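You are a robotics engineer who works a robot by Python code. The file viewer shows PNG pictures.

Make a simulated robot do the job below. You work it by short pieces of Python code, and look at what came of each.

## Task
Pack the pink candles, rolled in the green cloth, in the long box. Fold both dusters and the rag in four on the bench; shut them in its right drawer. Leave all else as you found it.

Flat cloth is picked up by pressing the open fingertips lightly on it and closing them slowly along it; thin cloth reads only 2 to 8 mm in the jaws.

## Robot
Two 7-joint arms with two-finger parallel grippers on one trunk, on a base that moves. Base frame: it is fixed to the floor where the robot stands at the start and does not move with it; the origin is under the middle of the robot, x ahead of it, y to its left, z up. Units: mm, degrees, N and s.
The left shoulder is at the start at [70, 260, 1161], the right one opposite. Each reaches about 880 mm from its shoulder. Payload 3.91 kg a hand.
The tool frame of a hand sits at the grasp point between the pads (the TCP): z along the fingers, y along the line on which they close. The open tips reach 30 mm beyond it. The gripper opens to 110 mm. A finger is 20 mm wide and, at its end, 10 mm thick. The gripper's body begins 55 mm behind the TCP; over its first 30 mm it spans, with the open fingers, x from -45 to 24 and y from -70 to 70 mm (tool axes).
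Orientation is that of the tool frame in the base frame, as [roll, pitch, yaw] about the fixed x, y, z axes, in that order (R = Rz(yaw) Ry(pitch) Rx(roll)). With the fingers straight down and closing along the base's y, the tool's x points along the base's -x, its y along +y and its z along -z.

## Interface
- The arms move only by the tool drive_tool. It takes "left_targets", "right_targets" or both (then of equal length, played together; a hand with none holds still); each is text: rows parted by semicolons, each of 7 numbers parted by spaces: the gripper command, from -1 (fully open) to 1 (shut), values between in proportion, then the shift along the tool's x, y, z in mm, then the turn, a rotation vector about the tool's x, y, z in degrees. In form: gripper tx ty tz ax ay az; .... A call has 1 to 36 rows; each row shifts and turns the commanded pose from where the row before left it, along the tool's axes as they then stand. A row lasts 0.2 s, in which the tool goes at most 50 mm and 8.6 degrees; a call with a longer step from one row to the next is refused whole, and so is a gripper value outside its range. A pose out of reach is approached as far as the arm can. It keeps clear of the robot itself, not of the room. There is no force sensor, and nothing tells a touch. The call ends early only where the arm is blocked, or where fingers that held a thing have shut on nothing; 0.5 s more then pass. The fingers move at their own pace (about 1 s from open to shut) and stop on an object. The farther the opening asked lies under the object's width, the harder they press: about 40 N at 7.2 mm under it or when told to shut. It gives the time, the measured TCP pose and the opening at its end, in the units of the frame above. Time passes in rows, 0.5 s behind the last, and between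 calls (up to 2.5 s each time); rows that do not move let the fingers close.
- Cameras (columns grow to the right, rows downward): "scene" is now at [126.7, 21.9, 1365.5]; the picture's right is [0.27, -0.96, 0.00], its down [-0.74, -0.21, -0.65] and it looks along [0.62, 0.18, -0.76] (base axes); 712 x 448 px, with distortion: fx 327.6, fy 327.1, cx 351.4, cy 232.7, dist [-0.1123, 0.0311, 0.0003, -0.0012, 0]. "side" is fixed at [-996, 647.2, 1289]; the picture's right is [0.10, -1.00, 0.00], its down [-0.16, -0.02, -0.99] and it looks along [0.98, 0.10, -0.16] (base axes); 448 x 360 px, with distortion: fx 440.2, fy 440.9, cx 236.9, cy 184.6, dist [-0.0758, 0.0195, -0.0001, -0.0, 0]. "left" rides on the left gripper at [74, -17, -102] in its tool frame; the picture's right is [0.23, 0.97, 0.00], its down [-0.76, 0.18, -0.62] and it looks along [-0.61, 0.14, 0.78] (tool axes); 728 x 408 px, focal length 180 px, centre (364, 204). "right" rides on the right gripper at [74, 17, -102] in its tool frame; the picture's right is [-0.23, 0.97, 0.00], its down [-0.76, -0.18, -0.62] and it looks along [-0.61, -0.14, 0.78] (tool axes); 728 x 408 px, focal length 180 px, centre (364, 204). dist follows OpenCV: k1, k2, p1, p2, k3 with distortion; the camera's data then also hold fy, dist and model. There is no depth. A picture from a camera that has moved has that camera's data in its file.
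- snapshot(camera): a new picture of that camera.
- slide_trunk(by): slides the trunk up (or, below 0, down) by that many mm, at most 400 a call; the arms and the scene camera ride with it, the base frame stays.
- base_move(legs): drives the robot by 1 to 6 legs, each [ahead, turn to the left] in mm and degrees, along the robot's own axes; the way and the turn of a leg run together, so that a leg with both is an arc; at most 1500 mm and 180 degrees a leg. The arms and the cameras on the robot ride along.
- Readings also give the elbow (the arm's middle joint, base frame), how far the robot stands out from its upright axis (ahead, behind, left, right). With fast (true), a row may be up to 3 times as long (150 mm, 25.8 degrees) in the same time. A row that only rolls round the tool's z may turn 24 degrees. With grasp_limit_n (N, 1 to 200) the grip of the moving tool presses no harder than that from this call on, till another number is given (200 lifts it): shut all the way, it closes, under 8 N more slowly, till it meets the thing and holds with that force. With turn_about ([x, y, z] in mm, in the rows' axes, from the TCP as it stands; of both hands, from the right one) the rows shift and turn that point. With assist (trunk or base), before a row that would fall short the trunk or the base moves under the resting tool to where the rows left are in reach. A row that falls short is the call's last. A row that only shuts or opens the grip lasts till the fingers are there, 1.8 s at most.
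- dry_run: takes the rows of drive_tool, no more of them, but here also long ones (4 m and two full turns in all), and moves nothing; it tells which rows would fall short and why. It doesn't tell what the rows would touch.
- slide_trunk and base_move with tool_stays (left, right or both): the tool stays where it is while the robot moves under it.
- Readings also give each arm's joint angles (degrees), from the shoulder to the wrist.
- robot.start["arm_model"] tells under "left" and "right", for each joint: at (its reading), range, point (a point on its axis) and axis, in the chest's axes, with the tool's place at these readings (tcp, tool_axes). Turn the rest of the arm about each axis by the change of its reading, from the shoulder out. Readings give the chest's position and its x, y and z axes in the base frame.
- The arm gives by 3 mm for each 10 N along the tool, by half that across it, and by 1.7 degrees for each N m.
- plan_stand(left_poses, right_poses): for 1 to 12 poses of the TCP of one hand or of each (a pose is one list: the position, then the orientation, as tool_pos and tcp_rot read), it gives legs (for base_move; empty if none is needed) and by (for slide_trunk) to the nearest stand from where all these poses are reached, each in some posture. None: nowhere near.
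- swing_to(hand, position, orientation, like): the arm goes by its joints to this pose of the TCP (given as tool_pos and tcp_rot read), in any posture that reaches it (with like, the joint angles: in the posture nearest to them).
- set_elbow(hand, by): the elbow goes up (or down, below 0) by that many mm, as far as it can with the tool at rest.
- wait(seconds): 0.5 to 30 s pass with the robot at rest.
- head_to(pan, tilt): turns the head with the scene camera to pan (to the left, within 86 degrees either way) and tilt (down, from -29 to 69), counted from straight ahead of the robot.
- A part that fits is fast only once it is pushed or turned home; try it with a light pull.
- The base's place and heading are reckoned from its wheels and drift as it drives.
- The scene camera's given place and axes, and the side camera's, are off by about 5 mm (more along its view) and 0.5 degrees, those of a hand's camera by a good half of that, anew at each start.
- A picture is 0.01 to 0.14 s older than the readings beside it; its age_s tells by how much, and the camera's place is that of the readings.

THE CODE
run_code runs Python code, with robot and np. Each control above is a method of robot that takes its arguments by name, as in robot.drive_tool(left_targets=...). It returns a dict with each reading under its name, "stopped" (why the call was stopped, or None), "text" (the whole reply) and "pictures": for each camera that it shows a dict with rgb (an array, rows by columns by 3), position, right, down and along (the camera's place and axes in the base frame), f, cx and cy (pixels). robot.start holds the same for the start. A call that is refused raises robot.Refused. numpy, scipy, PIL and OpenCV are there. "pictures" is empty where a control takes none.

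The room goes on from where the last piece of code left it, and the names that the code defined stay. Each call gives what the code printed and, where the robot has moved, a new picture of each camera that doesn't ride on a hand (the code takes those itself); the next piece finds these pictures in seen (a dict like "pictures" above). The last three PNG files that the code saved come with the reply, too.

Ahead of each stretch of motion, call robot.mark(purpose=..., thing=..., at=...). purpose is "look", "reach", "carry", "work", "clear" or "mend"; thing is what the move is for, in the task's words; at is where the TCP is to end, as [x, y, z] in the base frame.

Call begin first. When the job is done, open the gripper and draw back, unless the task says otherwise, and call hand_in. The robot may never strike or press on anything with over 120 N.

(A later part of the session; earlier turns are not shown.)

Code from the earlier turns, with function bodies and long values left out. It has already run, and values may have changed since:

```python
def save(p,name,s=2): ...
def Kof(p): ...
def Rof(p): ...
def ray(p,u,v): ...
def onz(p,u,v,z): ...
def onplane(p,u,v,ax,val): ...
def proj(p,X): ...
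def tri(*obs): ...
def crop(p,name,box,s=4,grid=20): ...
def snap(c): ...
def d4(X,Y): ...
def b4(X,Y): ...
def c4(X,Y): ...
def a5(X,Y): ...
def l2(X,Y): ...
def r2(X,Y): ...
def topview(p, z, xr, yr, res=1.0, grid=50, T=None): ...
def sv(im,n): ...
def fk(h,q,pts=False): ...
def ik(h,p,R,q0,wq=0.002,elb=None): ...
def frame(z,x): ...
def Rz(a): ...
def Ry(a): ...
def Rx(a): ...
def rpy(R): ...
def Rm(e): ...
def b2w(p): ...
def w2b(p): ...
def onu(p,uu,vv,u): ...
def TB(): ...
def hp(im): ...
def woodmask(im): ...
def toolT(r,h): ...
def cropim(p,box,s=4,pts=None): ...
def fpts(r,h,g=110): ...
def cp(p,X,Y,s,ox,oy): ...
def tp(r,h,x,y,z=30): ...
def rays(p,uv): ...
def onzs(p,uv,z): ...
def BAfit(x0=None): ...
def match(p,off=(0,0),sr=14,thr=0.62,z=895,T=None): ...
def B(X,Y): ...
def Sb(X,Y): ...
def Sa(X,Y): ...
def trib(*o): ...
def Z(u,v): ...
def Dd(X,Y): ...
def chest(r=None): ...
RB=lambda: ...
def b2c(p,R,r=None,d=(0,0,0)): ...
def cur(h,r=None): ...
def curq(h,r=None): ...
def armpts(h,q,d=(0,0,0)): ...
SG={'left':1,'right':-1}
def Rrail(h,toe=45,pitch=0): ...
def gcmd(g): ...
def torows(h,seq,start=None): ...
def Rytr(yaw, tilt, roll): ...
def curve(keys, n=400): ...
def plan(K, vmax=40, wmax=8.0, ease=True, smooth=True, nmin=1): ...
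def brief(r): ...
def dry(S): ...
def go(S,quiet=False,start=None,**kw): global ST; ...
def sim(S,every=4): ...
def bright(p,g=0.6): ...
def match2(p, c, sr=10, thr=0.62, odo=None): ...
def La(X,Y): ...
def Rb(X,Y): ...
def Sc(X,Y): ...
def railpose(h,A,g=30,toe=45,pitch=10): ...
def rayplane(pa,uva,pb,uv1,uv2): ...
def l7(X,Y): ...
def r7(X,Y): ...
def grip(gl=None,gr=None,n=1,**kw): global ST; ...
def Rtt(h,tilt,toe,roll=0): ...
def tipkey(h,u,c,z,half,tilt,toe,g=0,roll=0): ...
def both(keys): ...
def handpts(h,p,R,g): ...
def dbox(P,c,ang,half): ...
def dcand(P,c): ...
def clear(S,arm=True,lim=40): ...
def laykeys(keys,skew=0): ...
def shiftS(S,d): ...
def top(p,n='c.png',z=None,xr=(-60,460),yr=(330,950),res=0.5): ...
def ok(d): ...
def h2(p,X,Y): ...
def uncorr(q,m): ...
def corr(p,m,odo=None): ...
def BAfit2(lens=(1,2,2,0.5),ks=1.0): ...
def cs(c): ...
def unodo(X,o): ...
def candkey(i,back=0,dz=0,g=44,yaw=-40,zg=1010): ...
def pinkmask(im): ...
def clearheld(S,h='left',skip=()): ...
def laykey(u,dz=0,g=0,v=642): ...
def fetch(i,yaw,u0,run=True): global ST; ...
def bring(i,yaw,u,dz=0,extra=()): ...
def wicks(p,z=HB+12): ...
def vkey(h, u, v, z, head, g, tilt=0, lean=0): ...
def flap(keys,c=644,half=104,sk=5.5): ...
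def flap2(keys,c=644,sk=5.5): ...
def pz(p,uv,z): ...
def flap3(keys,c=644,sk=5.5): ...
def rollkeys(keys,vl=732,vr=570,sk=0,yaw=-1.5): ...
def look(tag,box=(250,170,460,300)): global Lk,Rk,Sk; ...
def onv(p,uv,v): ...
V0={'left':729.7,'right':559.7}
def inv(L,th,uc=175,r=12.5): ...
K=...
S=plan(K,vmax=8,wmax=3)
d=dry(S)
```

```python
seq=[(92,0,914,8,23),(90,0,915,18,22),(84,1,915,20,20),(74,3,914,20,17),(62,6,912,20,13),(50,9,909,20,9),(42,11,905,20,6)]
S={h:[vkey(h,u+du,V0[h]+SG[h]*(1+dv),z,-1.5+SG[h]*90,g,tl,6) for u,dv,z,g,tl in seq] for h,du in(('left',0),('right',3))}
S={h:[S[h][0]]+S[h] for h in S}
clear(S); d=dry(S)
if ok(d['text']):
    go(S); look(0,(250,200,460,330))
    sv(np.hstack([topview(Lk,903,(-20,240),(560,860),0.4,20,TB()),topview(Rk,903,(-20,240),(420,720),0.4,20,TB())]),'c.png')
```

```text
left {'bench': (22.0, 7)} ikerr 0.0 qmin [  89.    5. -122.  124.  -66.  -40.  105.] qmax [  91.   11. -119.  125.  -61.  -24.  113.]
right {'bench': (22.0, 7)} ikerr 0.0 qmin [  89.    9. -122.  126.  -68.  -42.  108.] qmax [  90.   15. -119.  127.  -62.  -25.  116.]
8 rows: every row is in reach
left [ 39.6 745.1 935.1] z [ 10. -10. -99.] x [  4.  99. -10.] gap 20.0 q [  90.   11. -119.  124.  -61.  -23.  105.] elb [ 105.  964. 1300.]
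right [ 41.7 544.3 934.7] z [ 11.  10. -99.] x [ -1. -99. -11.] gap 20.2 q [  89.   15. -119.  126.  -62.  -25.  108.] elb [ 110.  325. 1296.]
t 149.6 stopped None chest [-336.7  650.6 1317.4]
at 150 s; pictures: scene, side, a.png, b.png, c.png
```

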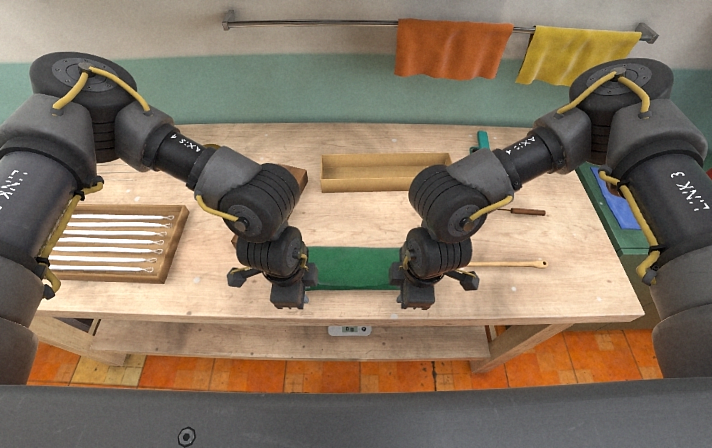

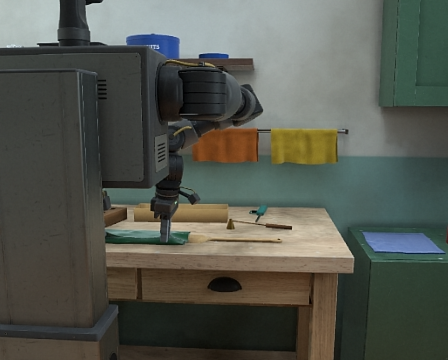

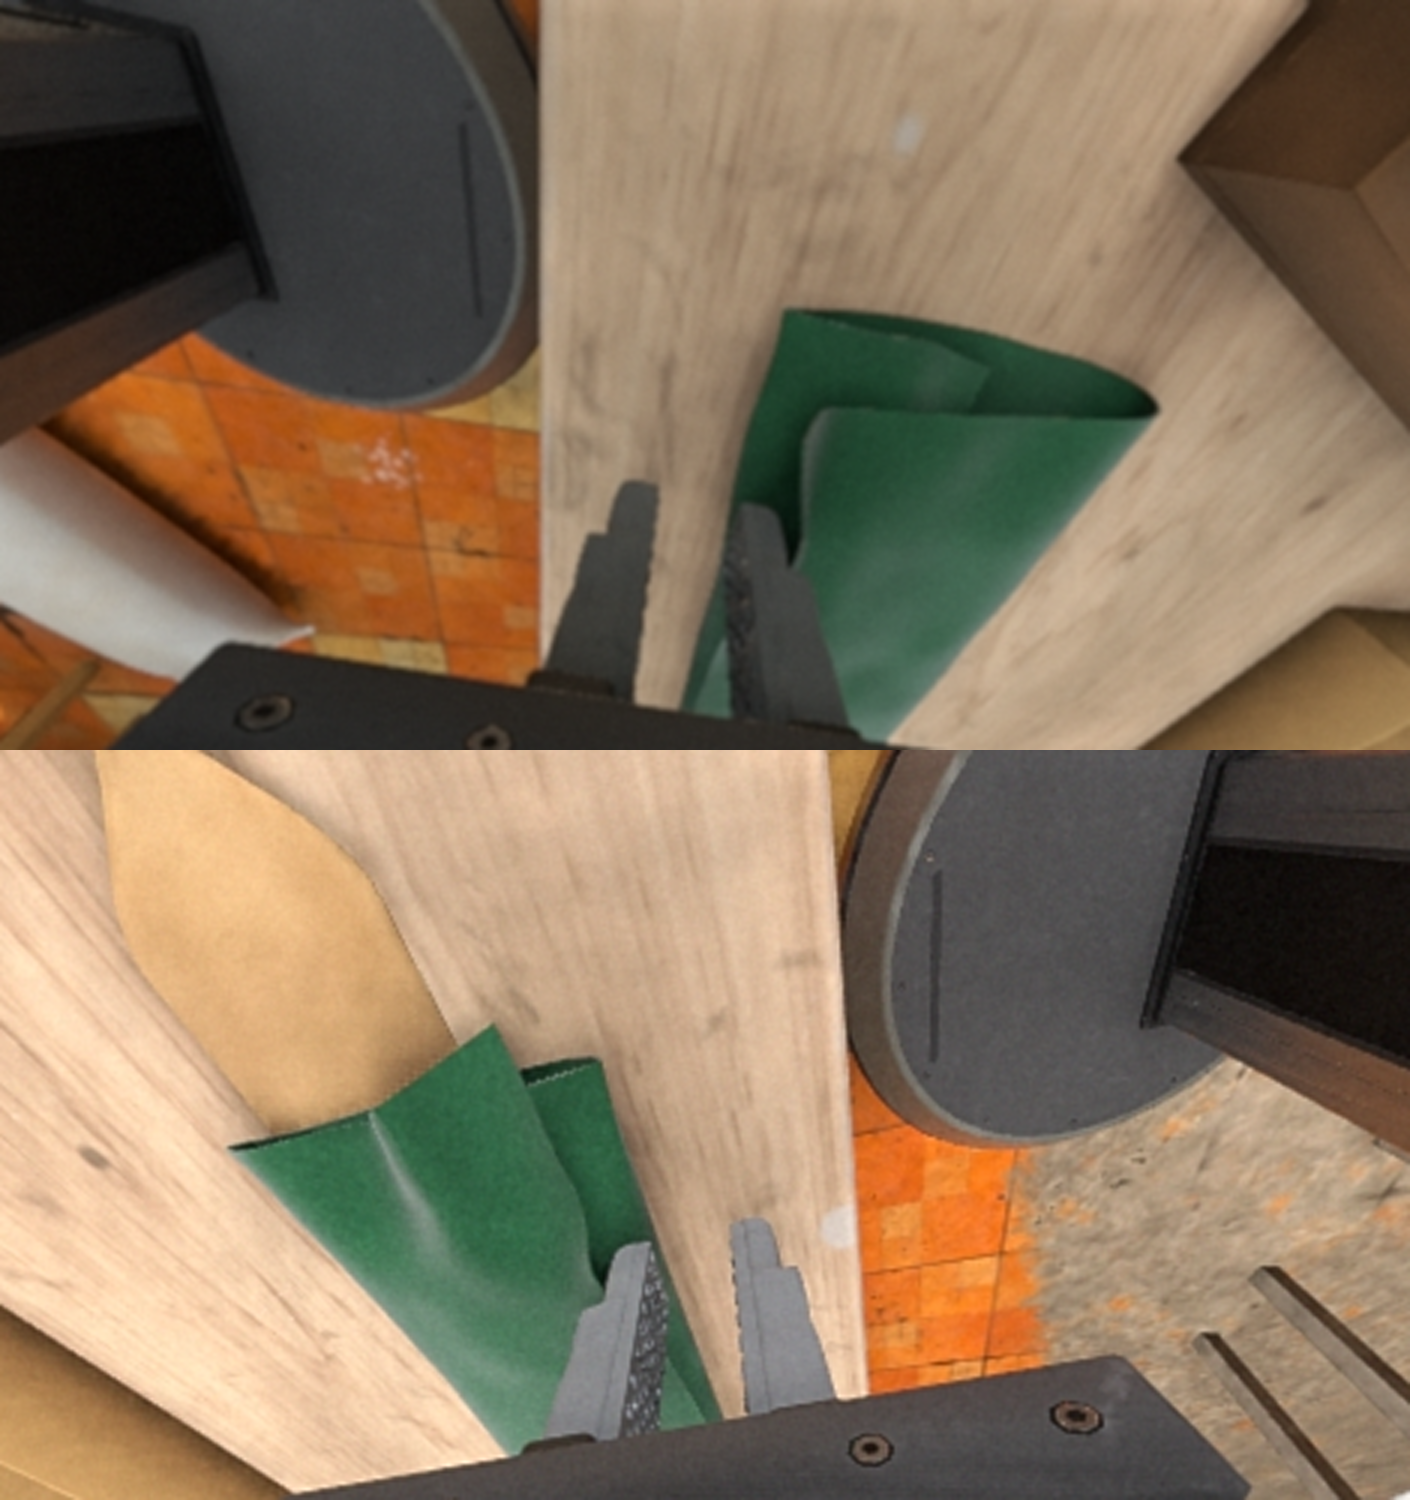

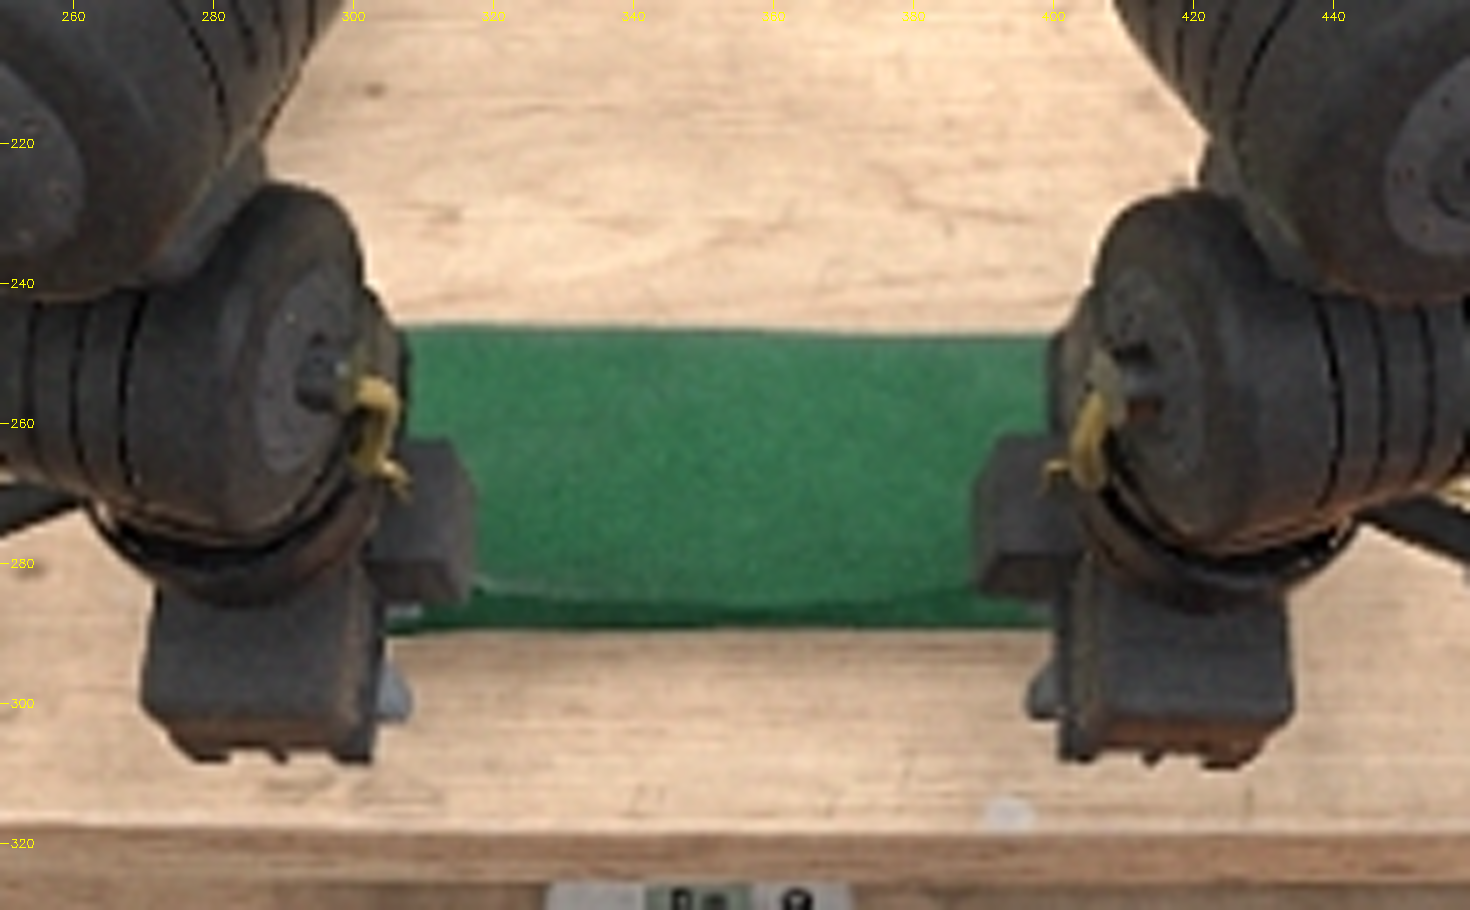

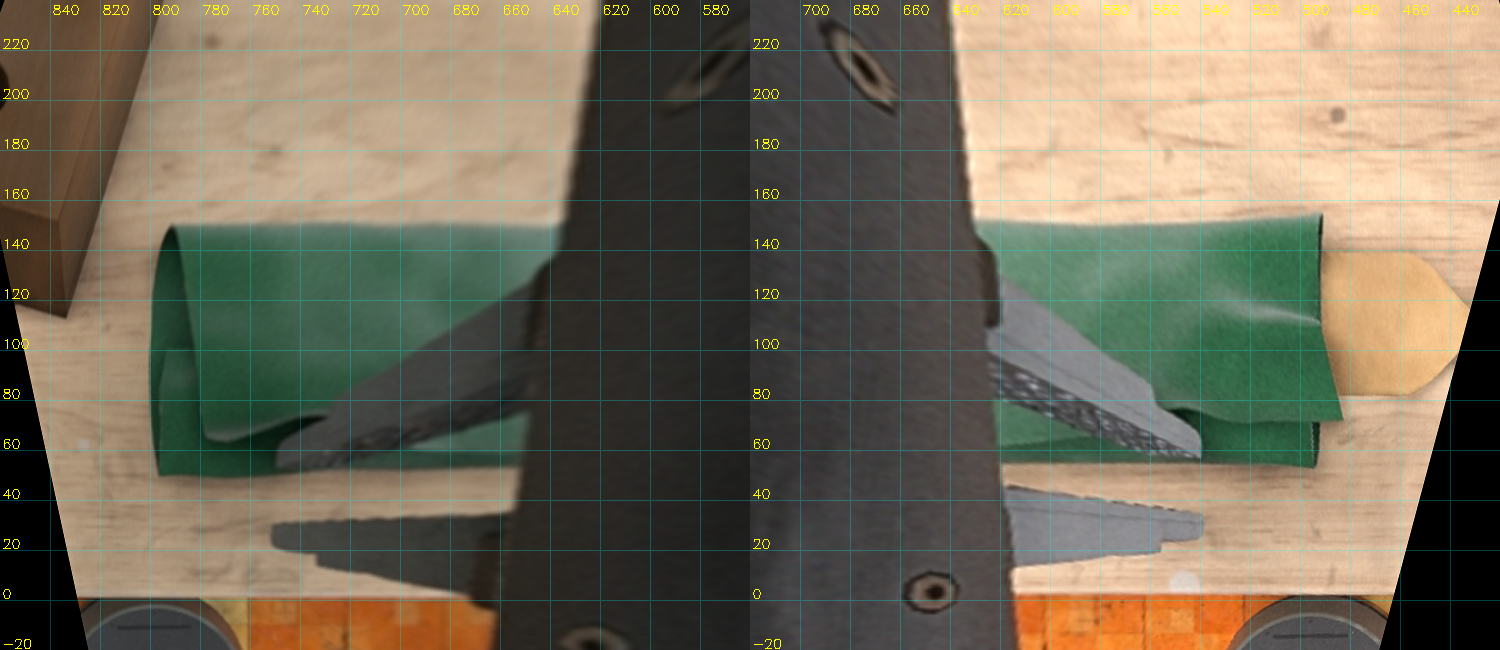

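```python
robot.mark(purpose='reach',thing='pink candles rolled in the green cloth',at=b2w([101,728,914]).tolist())
VG={'left':728,'right':566}; UG={'left':101,'right':103}
K={h:[vkey(h,38,V0[h]+SG[h]*12,922,-1+SG[h]*90,20,4,5),vkey(h,44,V0[h]+SG[h]*9,944,-1+SG[h]*90,32,2,3),vkey(h,80,VG[h]+SG[h]*3,950,-0.7+SG[h]*90,95,0,1),vkey(h,UG[h],VG[h],938,-0.7+SG[h]*90,110,0,0),vkey(h,UG[h],VG[h],920,-0.7+SG[h]*90,110,0,0)] for h in SG}
S=plan(K,vmax=16,wmax=4); clear(S); d=dry(S)
if ok(d['text']):
    go(S); look(0,(250,200,460,330))
    sv(np.hstack([topview(Lk,893,(-20,240),(560,860),0.4,20,TB()),topview(Rk,893,(-20,240),(420,720),0.4,20,TB())]),'c.png')
```

```text
left {'bench': (29.5, 0)} ikerr 0.0 qmin [  91.    7. -119.  106.  -64.  -22.   96.] qmax [  96.   11. -115.  125.  -62.   -2.  109.]
right {'bench': (29.3, 0)} ikerr 0.0 qmin [  90.   10. -119.  108.  -65.  -24.   98.] qmax [  96.   15. -115.  127.  -62.   -3.  111.]
10 rows: every row is in reach
left [101.  728.4 949.8] z [  -0.    0. -100.] x [  1. 100.   0.] gap 107.4 q [  93.    7. -116.  106.  -64.   -5.   96.] elb [ 108.  938. 1321.]
right [103.  564.8 949.3] z [  -1.   -0. -100.] x [  -2. -100.    0.] gap 107.6 q [  92.   10. -116.  108.  -65.   -5.   98.] elb [ 115.  356. 1319.]
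t 152.3 stopped None chest [-336.5  649.9 1317.4]
at 152 s; pictures: scene, side, a.png, b.png, c.png
```

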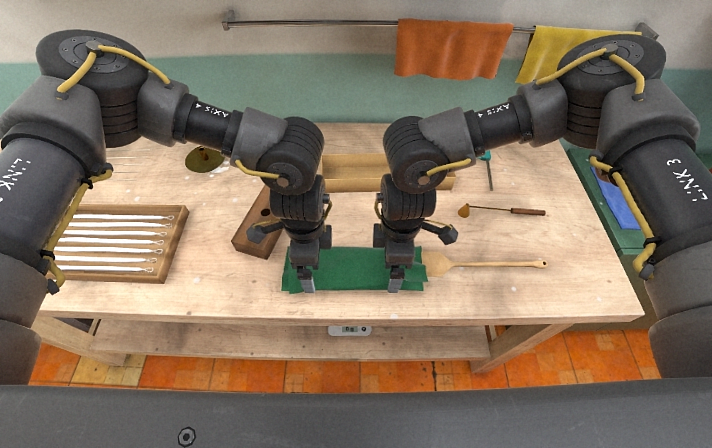

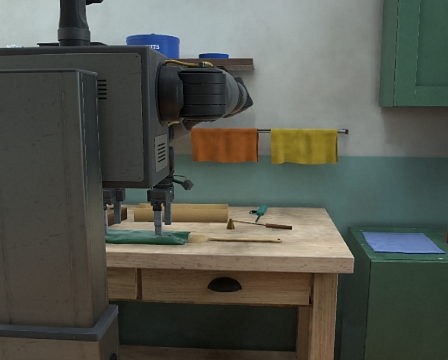

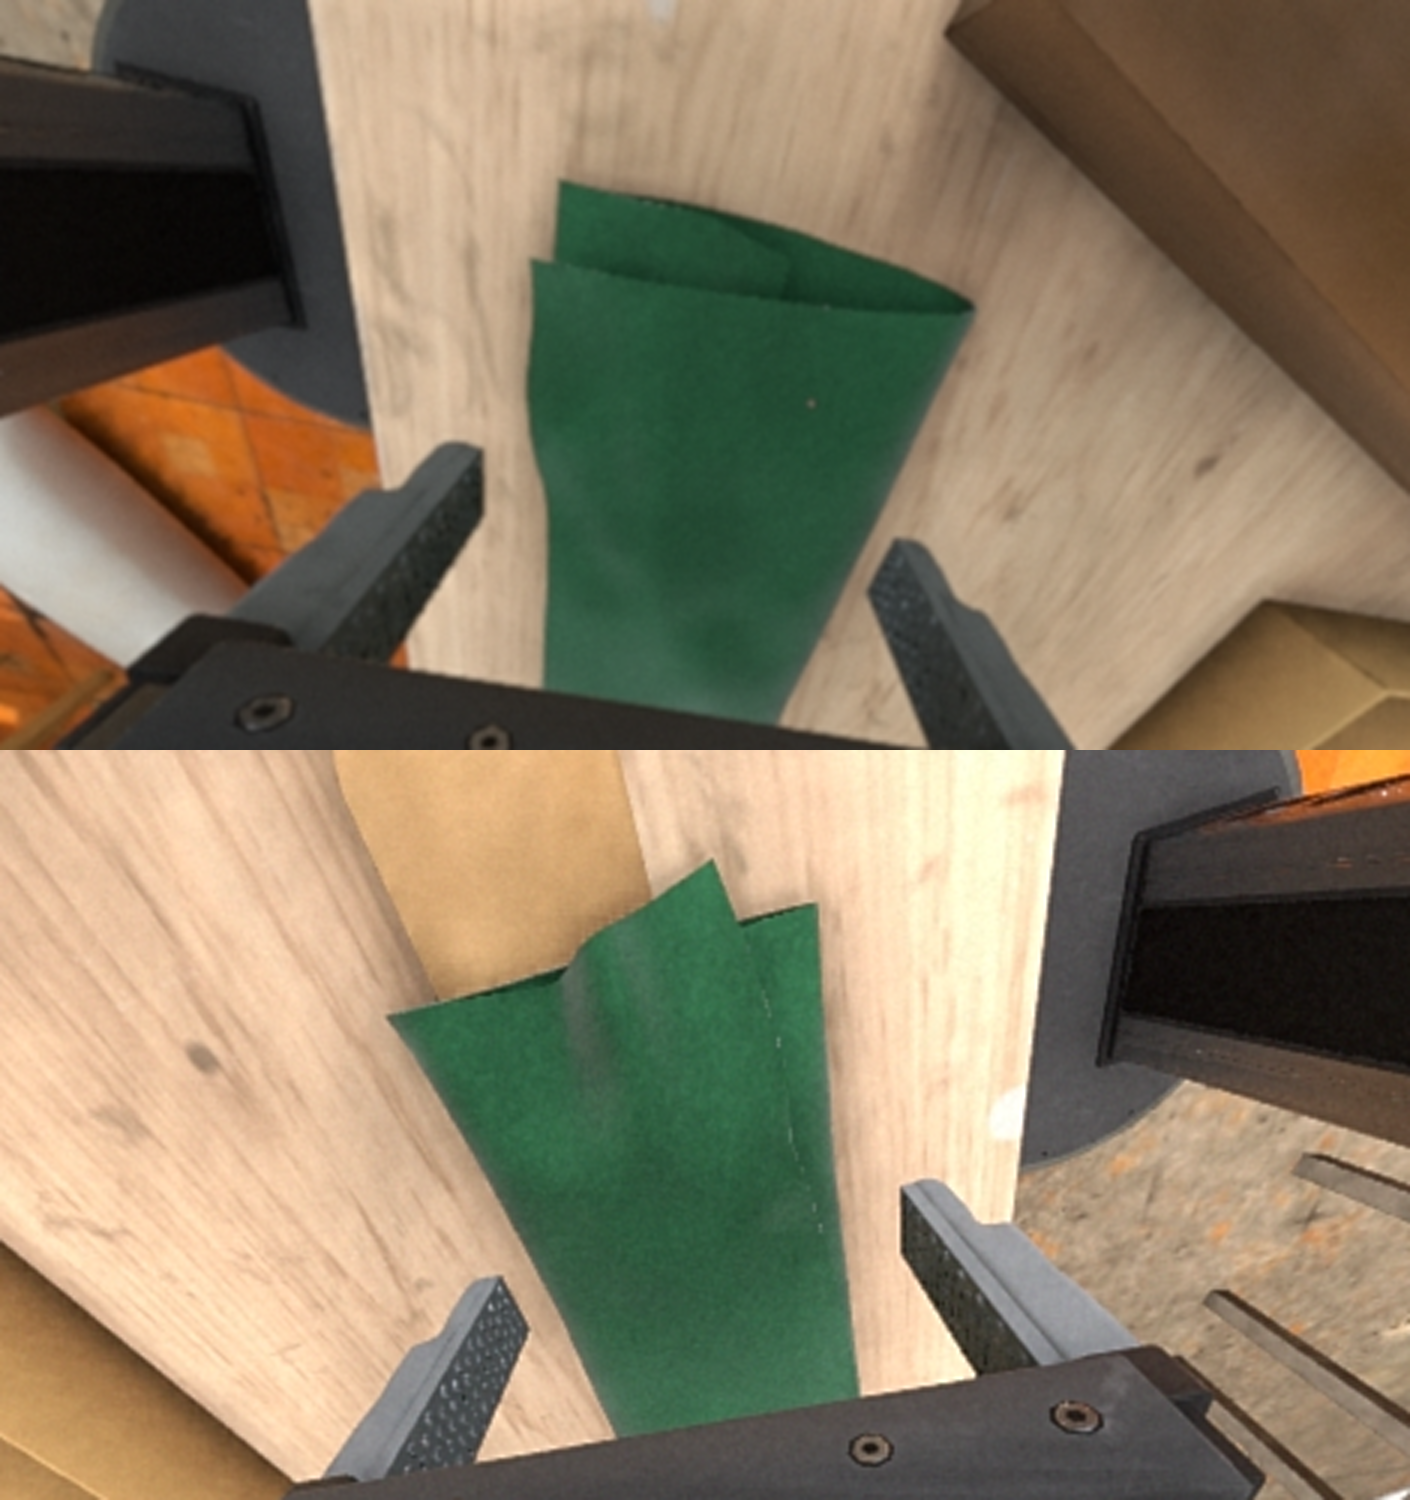

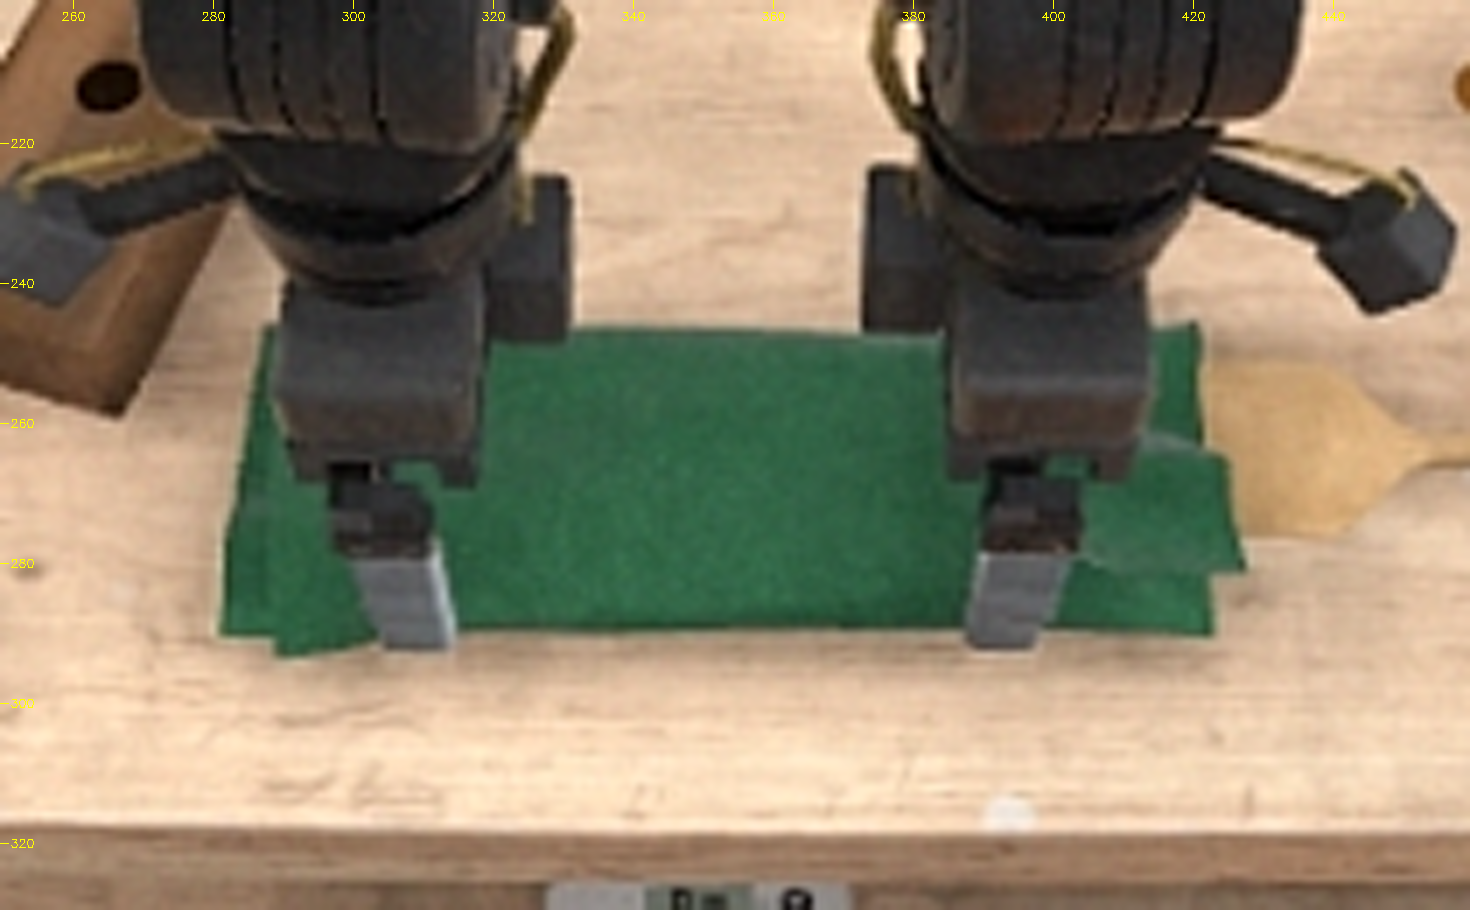

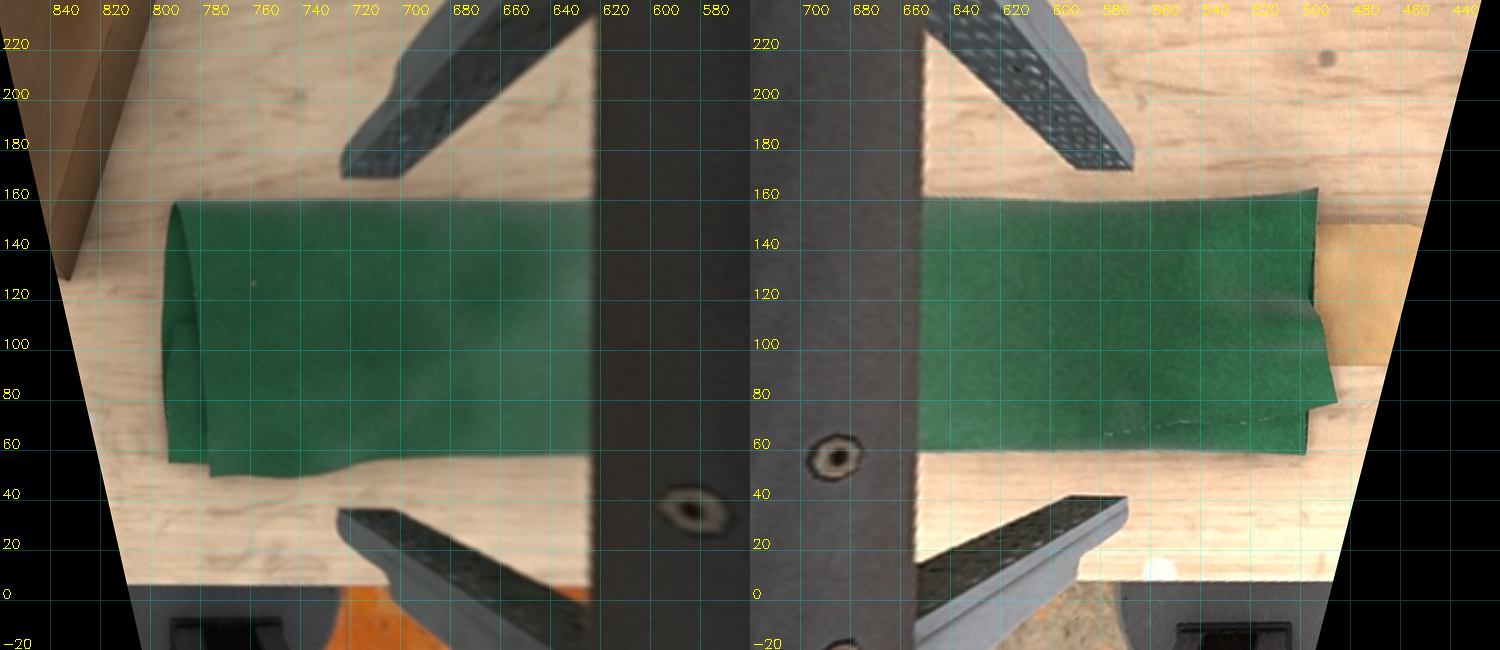

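```python
UG={'left':108,'right':109.5}
seq=[(912,110),(902,110),(892,110),(885,110),(883.5,110)]+[(883.5,g) for g in (103,96,89,82,75,68,61,54,47,40,40,40)]
S={h:[vkey(h,UG[h],VG[h],z,-0.5+SG[h]*90,g) for z,g in seq] for h in SG}
go(S,grasp_limit_n=20); CMD={h:S[h][-1][:2] for h in S}; look(0,(250,200,460,330))
sv(np.hstack([topview(Lk,900,(-20,240),(560,860),0.4,20,TB()),topview(Rk,900,(-20,240),(420,720),0.4,20,TB())]),'c.png')
```

```text
left [108.5 727.5 913.5] z [  -0.    0. -100.] x [  1. 100.   0.] gap 84.5 q [  88.    6. -118.  101.  -62.   -7.   92.] elb [ 107.  933. 1292.]
right [109.3 566.3 914. ] z [   0.    1. -100.] x [  -0. -100.   -1.] gap 84.3 q [  88.   10. -118.  103.  -62.   -8.   93.] elb [ 114.  358. 1291.]
t 157.5 stopped None chest [-336.8  650.1 1317.4]
at 158 s; pictures: scene, side, a.png, b.png, c.png
```

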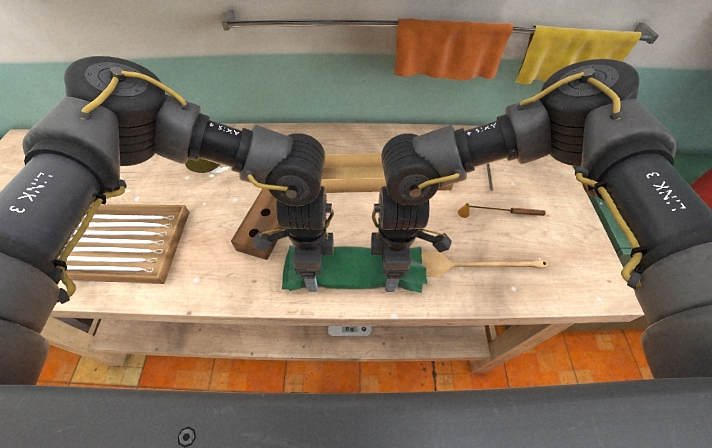

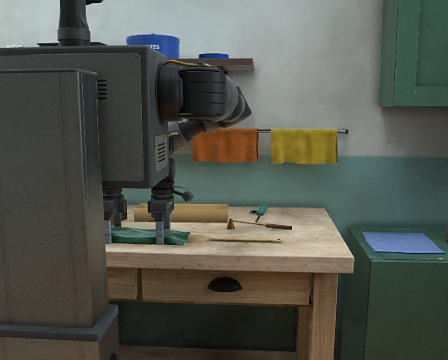

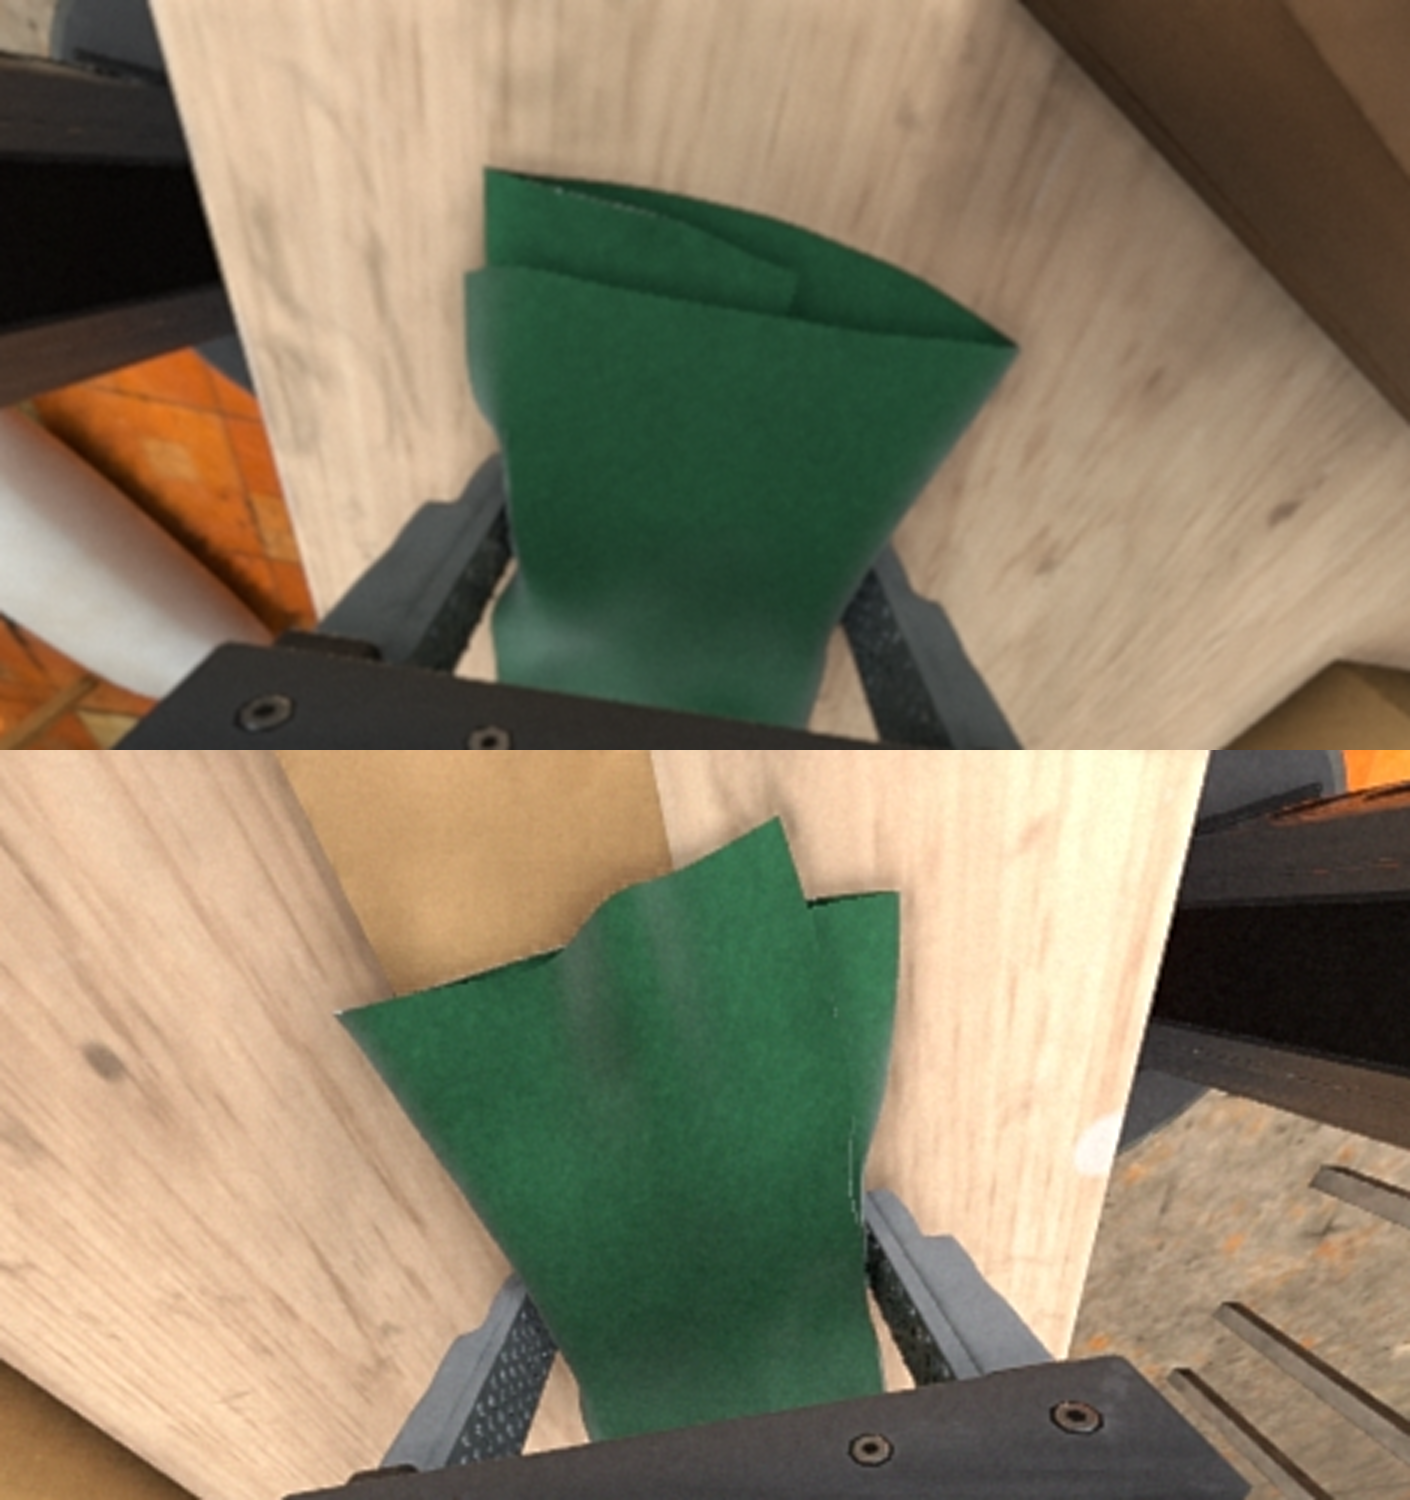

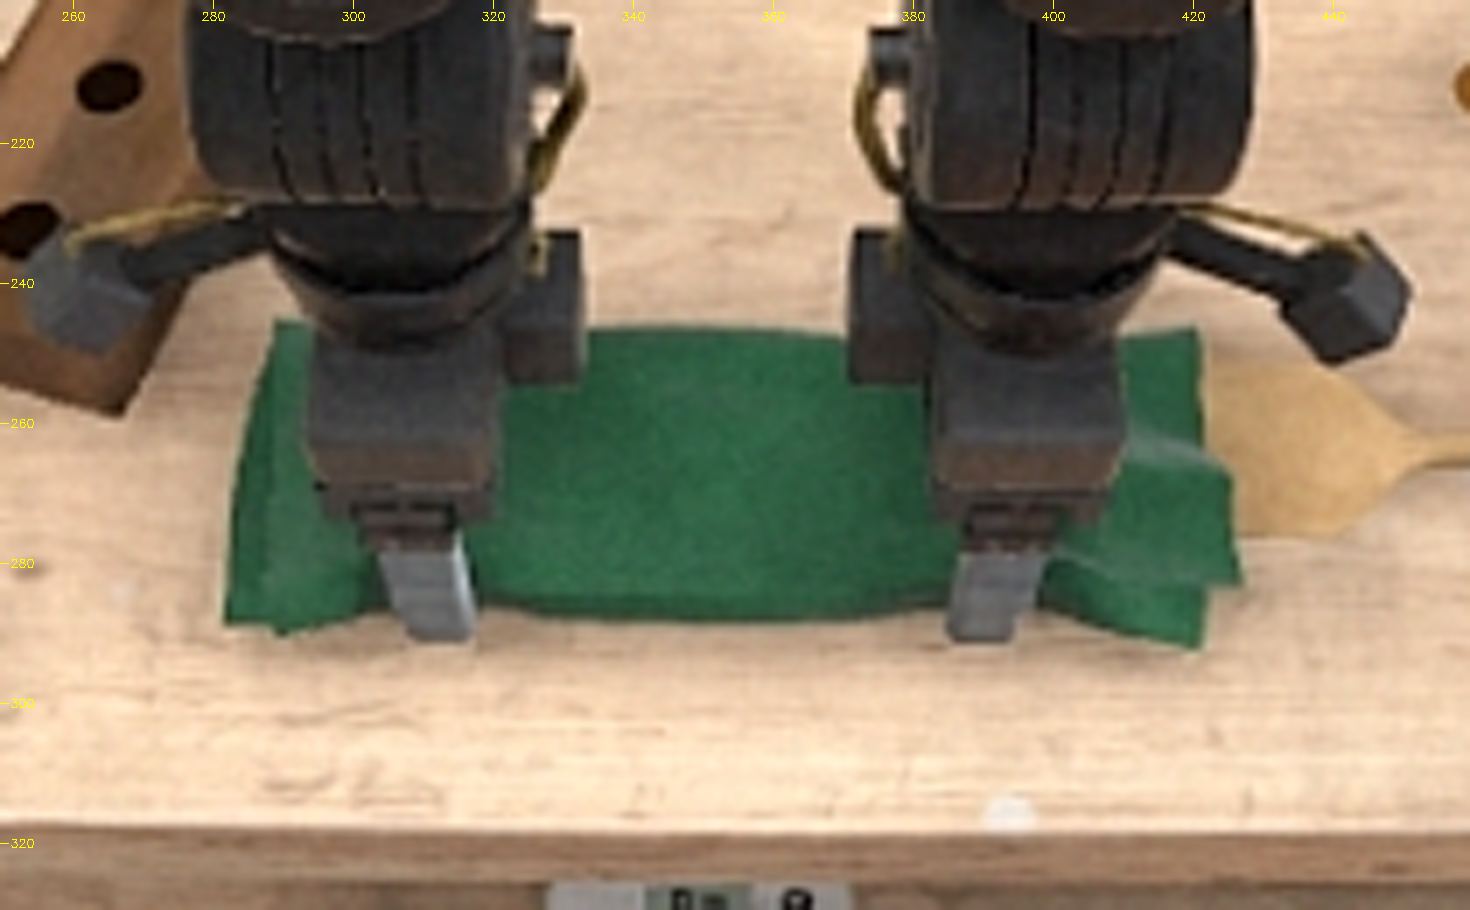

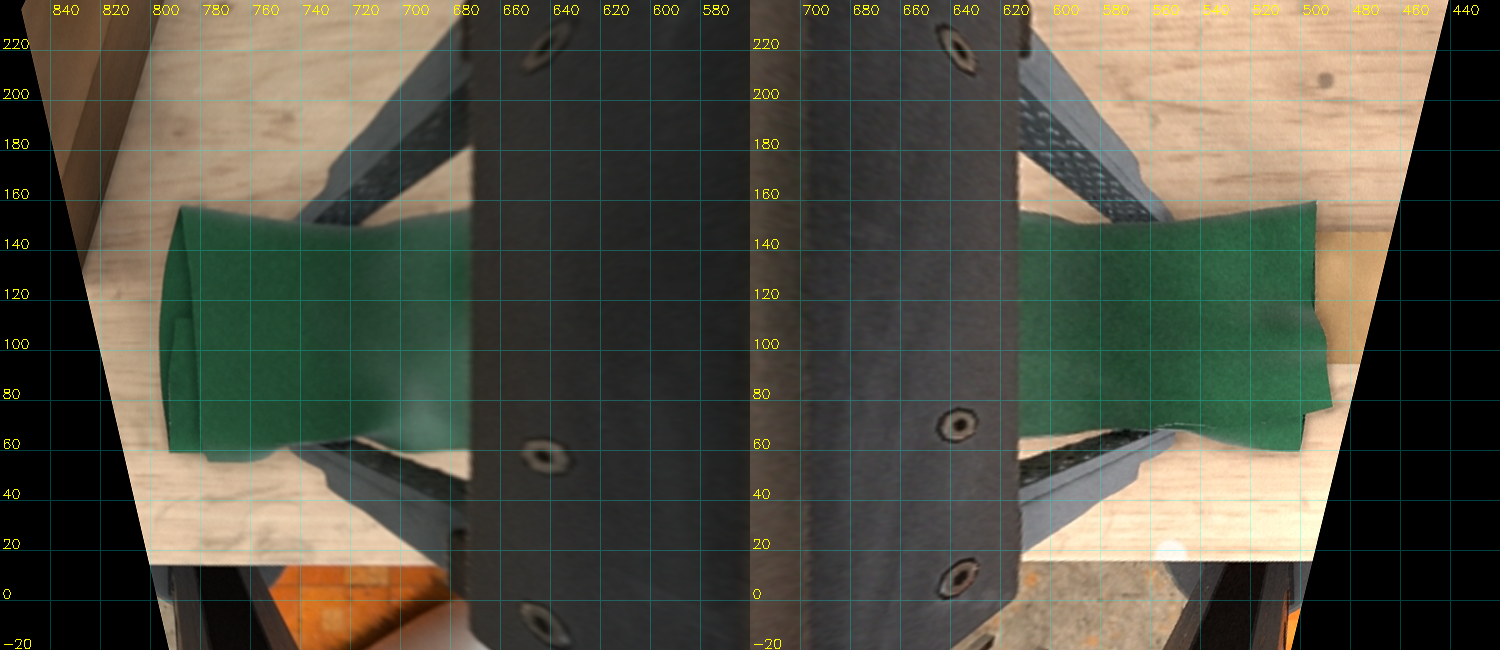

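```python
robot.mark(purpose='work',thing='pink candles rolled in the green cloth',at=b2w([108,728,920]).tolist())
seq=[(885.5,0),(888,0),(890,0),(890,0),(890,0),(890,0)]
S={h:[vkey(h,UG[h],VG[h],z,-0.5+SG[h]*90,g) for z,g in seq] for h in SG}
go(S,start=CMD,grasp_limit_n=20); CMD={h:S[h][-1][:2] for h in S}; look(0,(250,200,460,330))
```

```text
left [107.4 727.8 920.6] z [   0.   -0. -100.] x [  1. 100.   0.] gap 64.9 q [  89.    7. -118.  102.  -63.   -7.   92.] elb [ 107.  934. 1297.]
right [109.8 566.4 920.5] z [   0.    1. -100.] x [  -0. -100.   -1.] gap 64.9 q [  89.   10. -118.  104.  -63.   -8.   94.] elb [ 114.  357. 1295.]
t 159.2 stopped None chest [-336.9  650.1 1317.4]
at 160 s; pictures: scene, side, a.png, b.png
```

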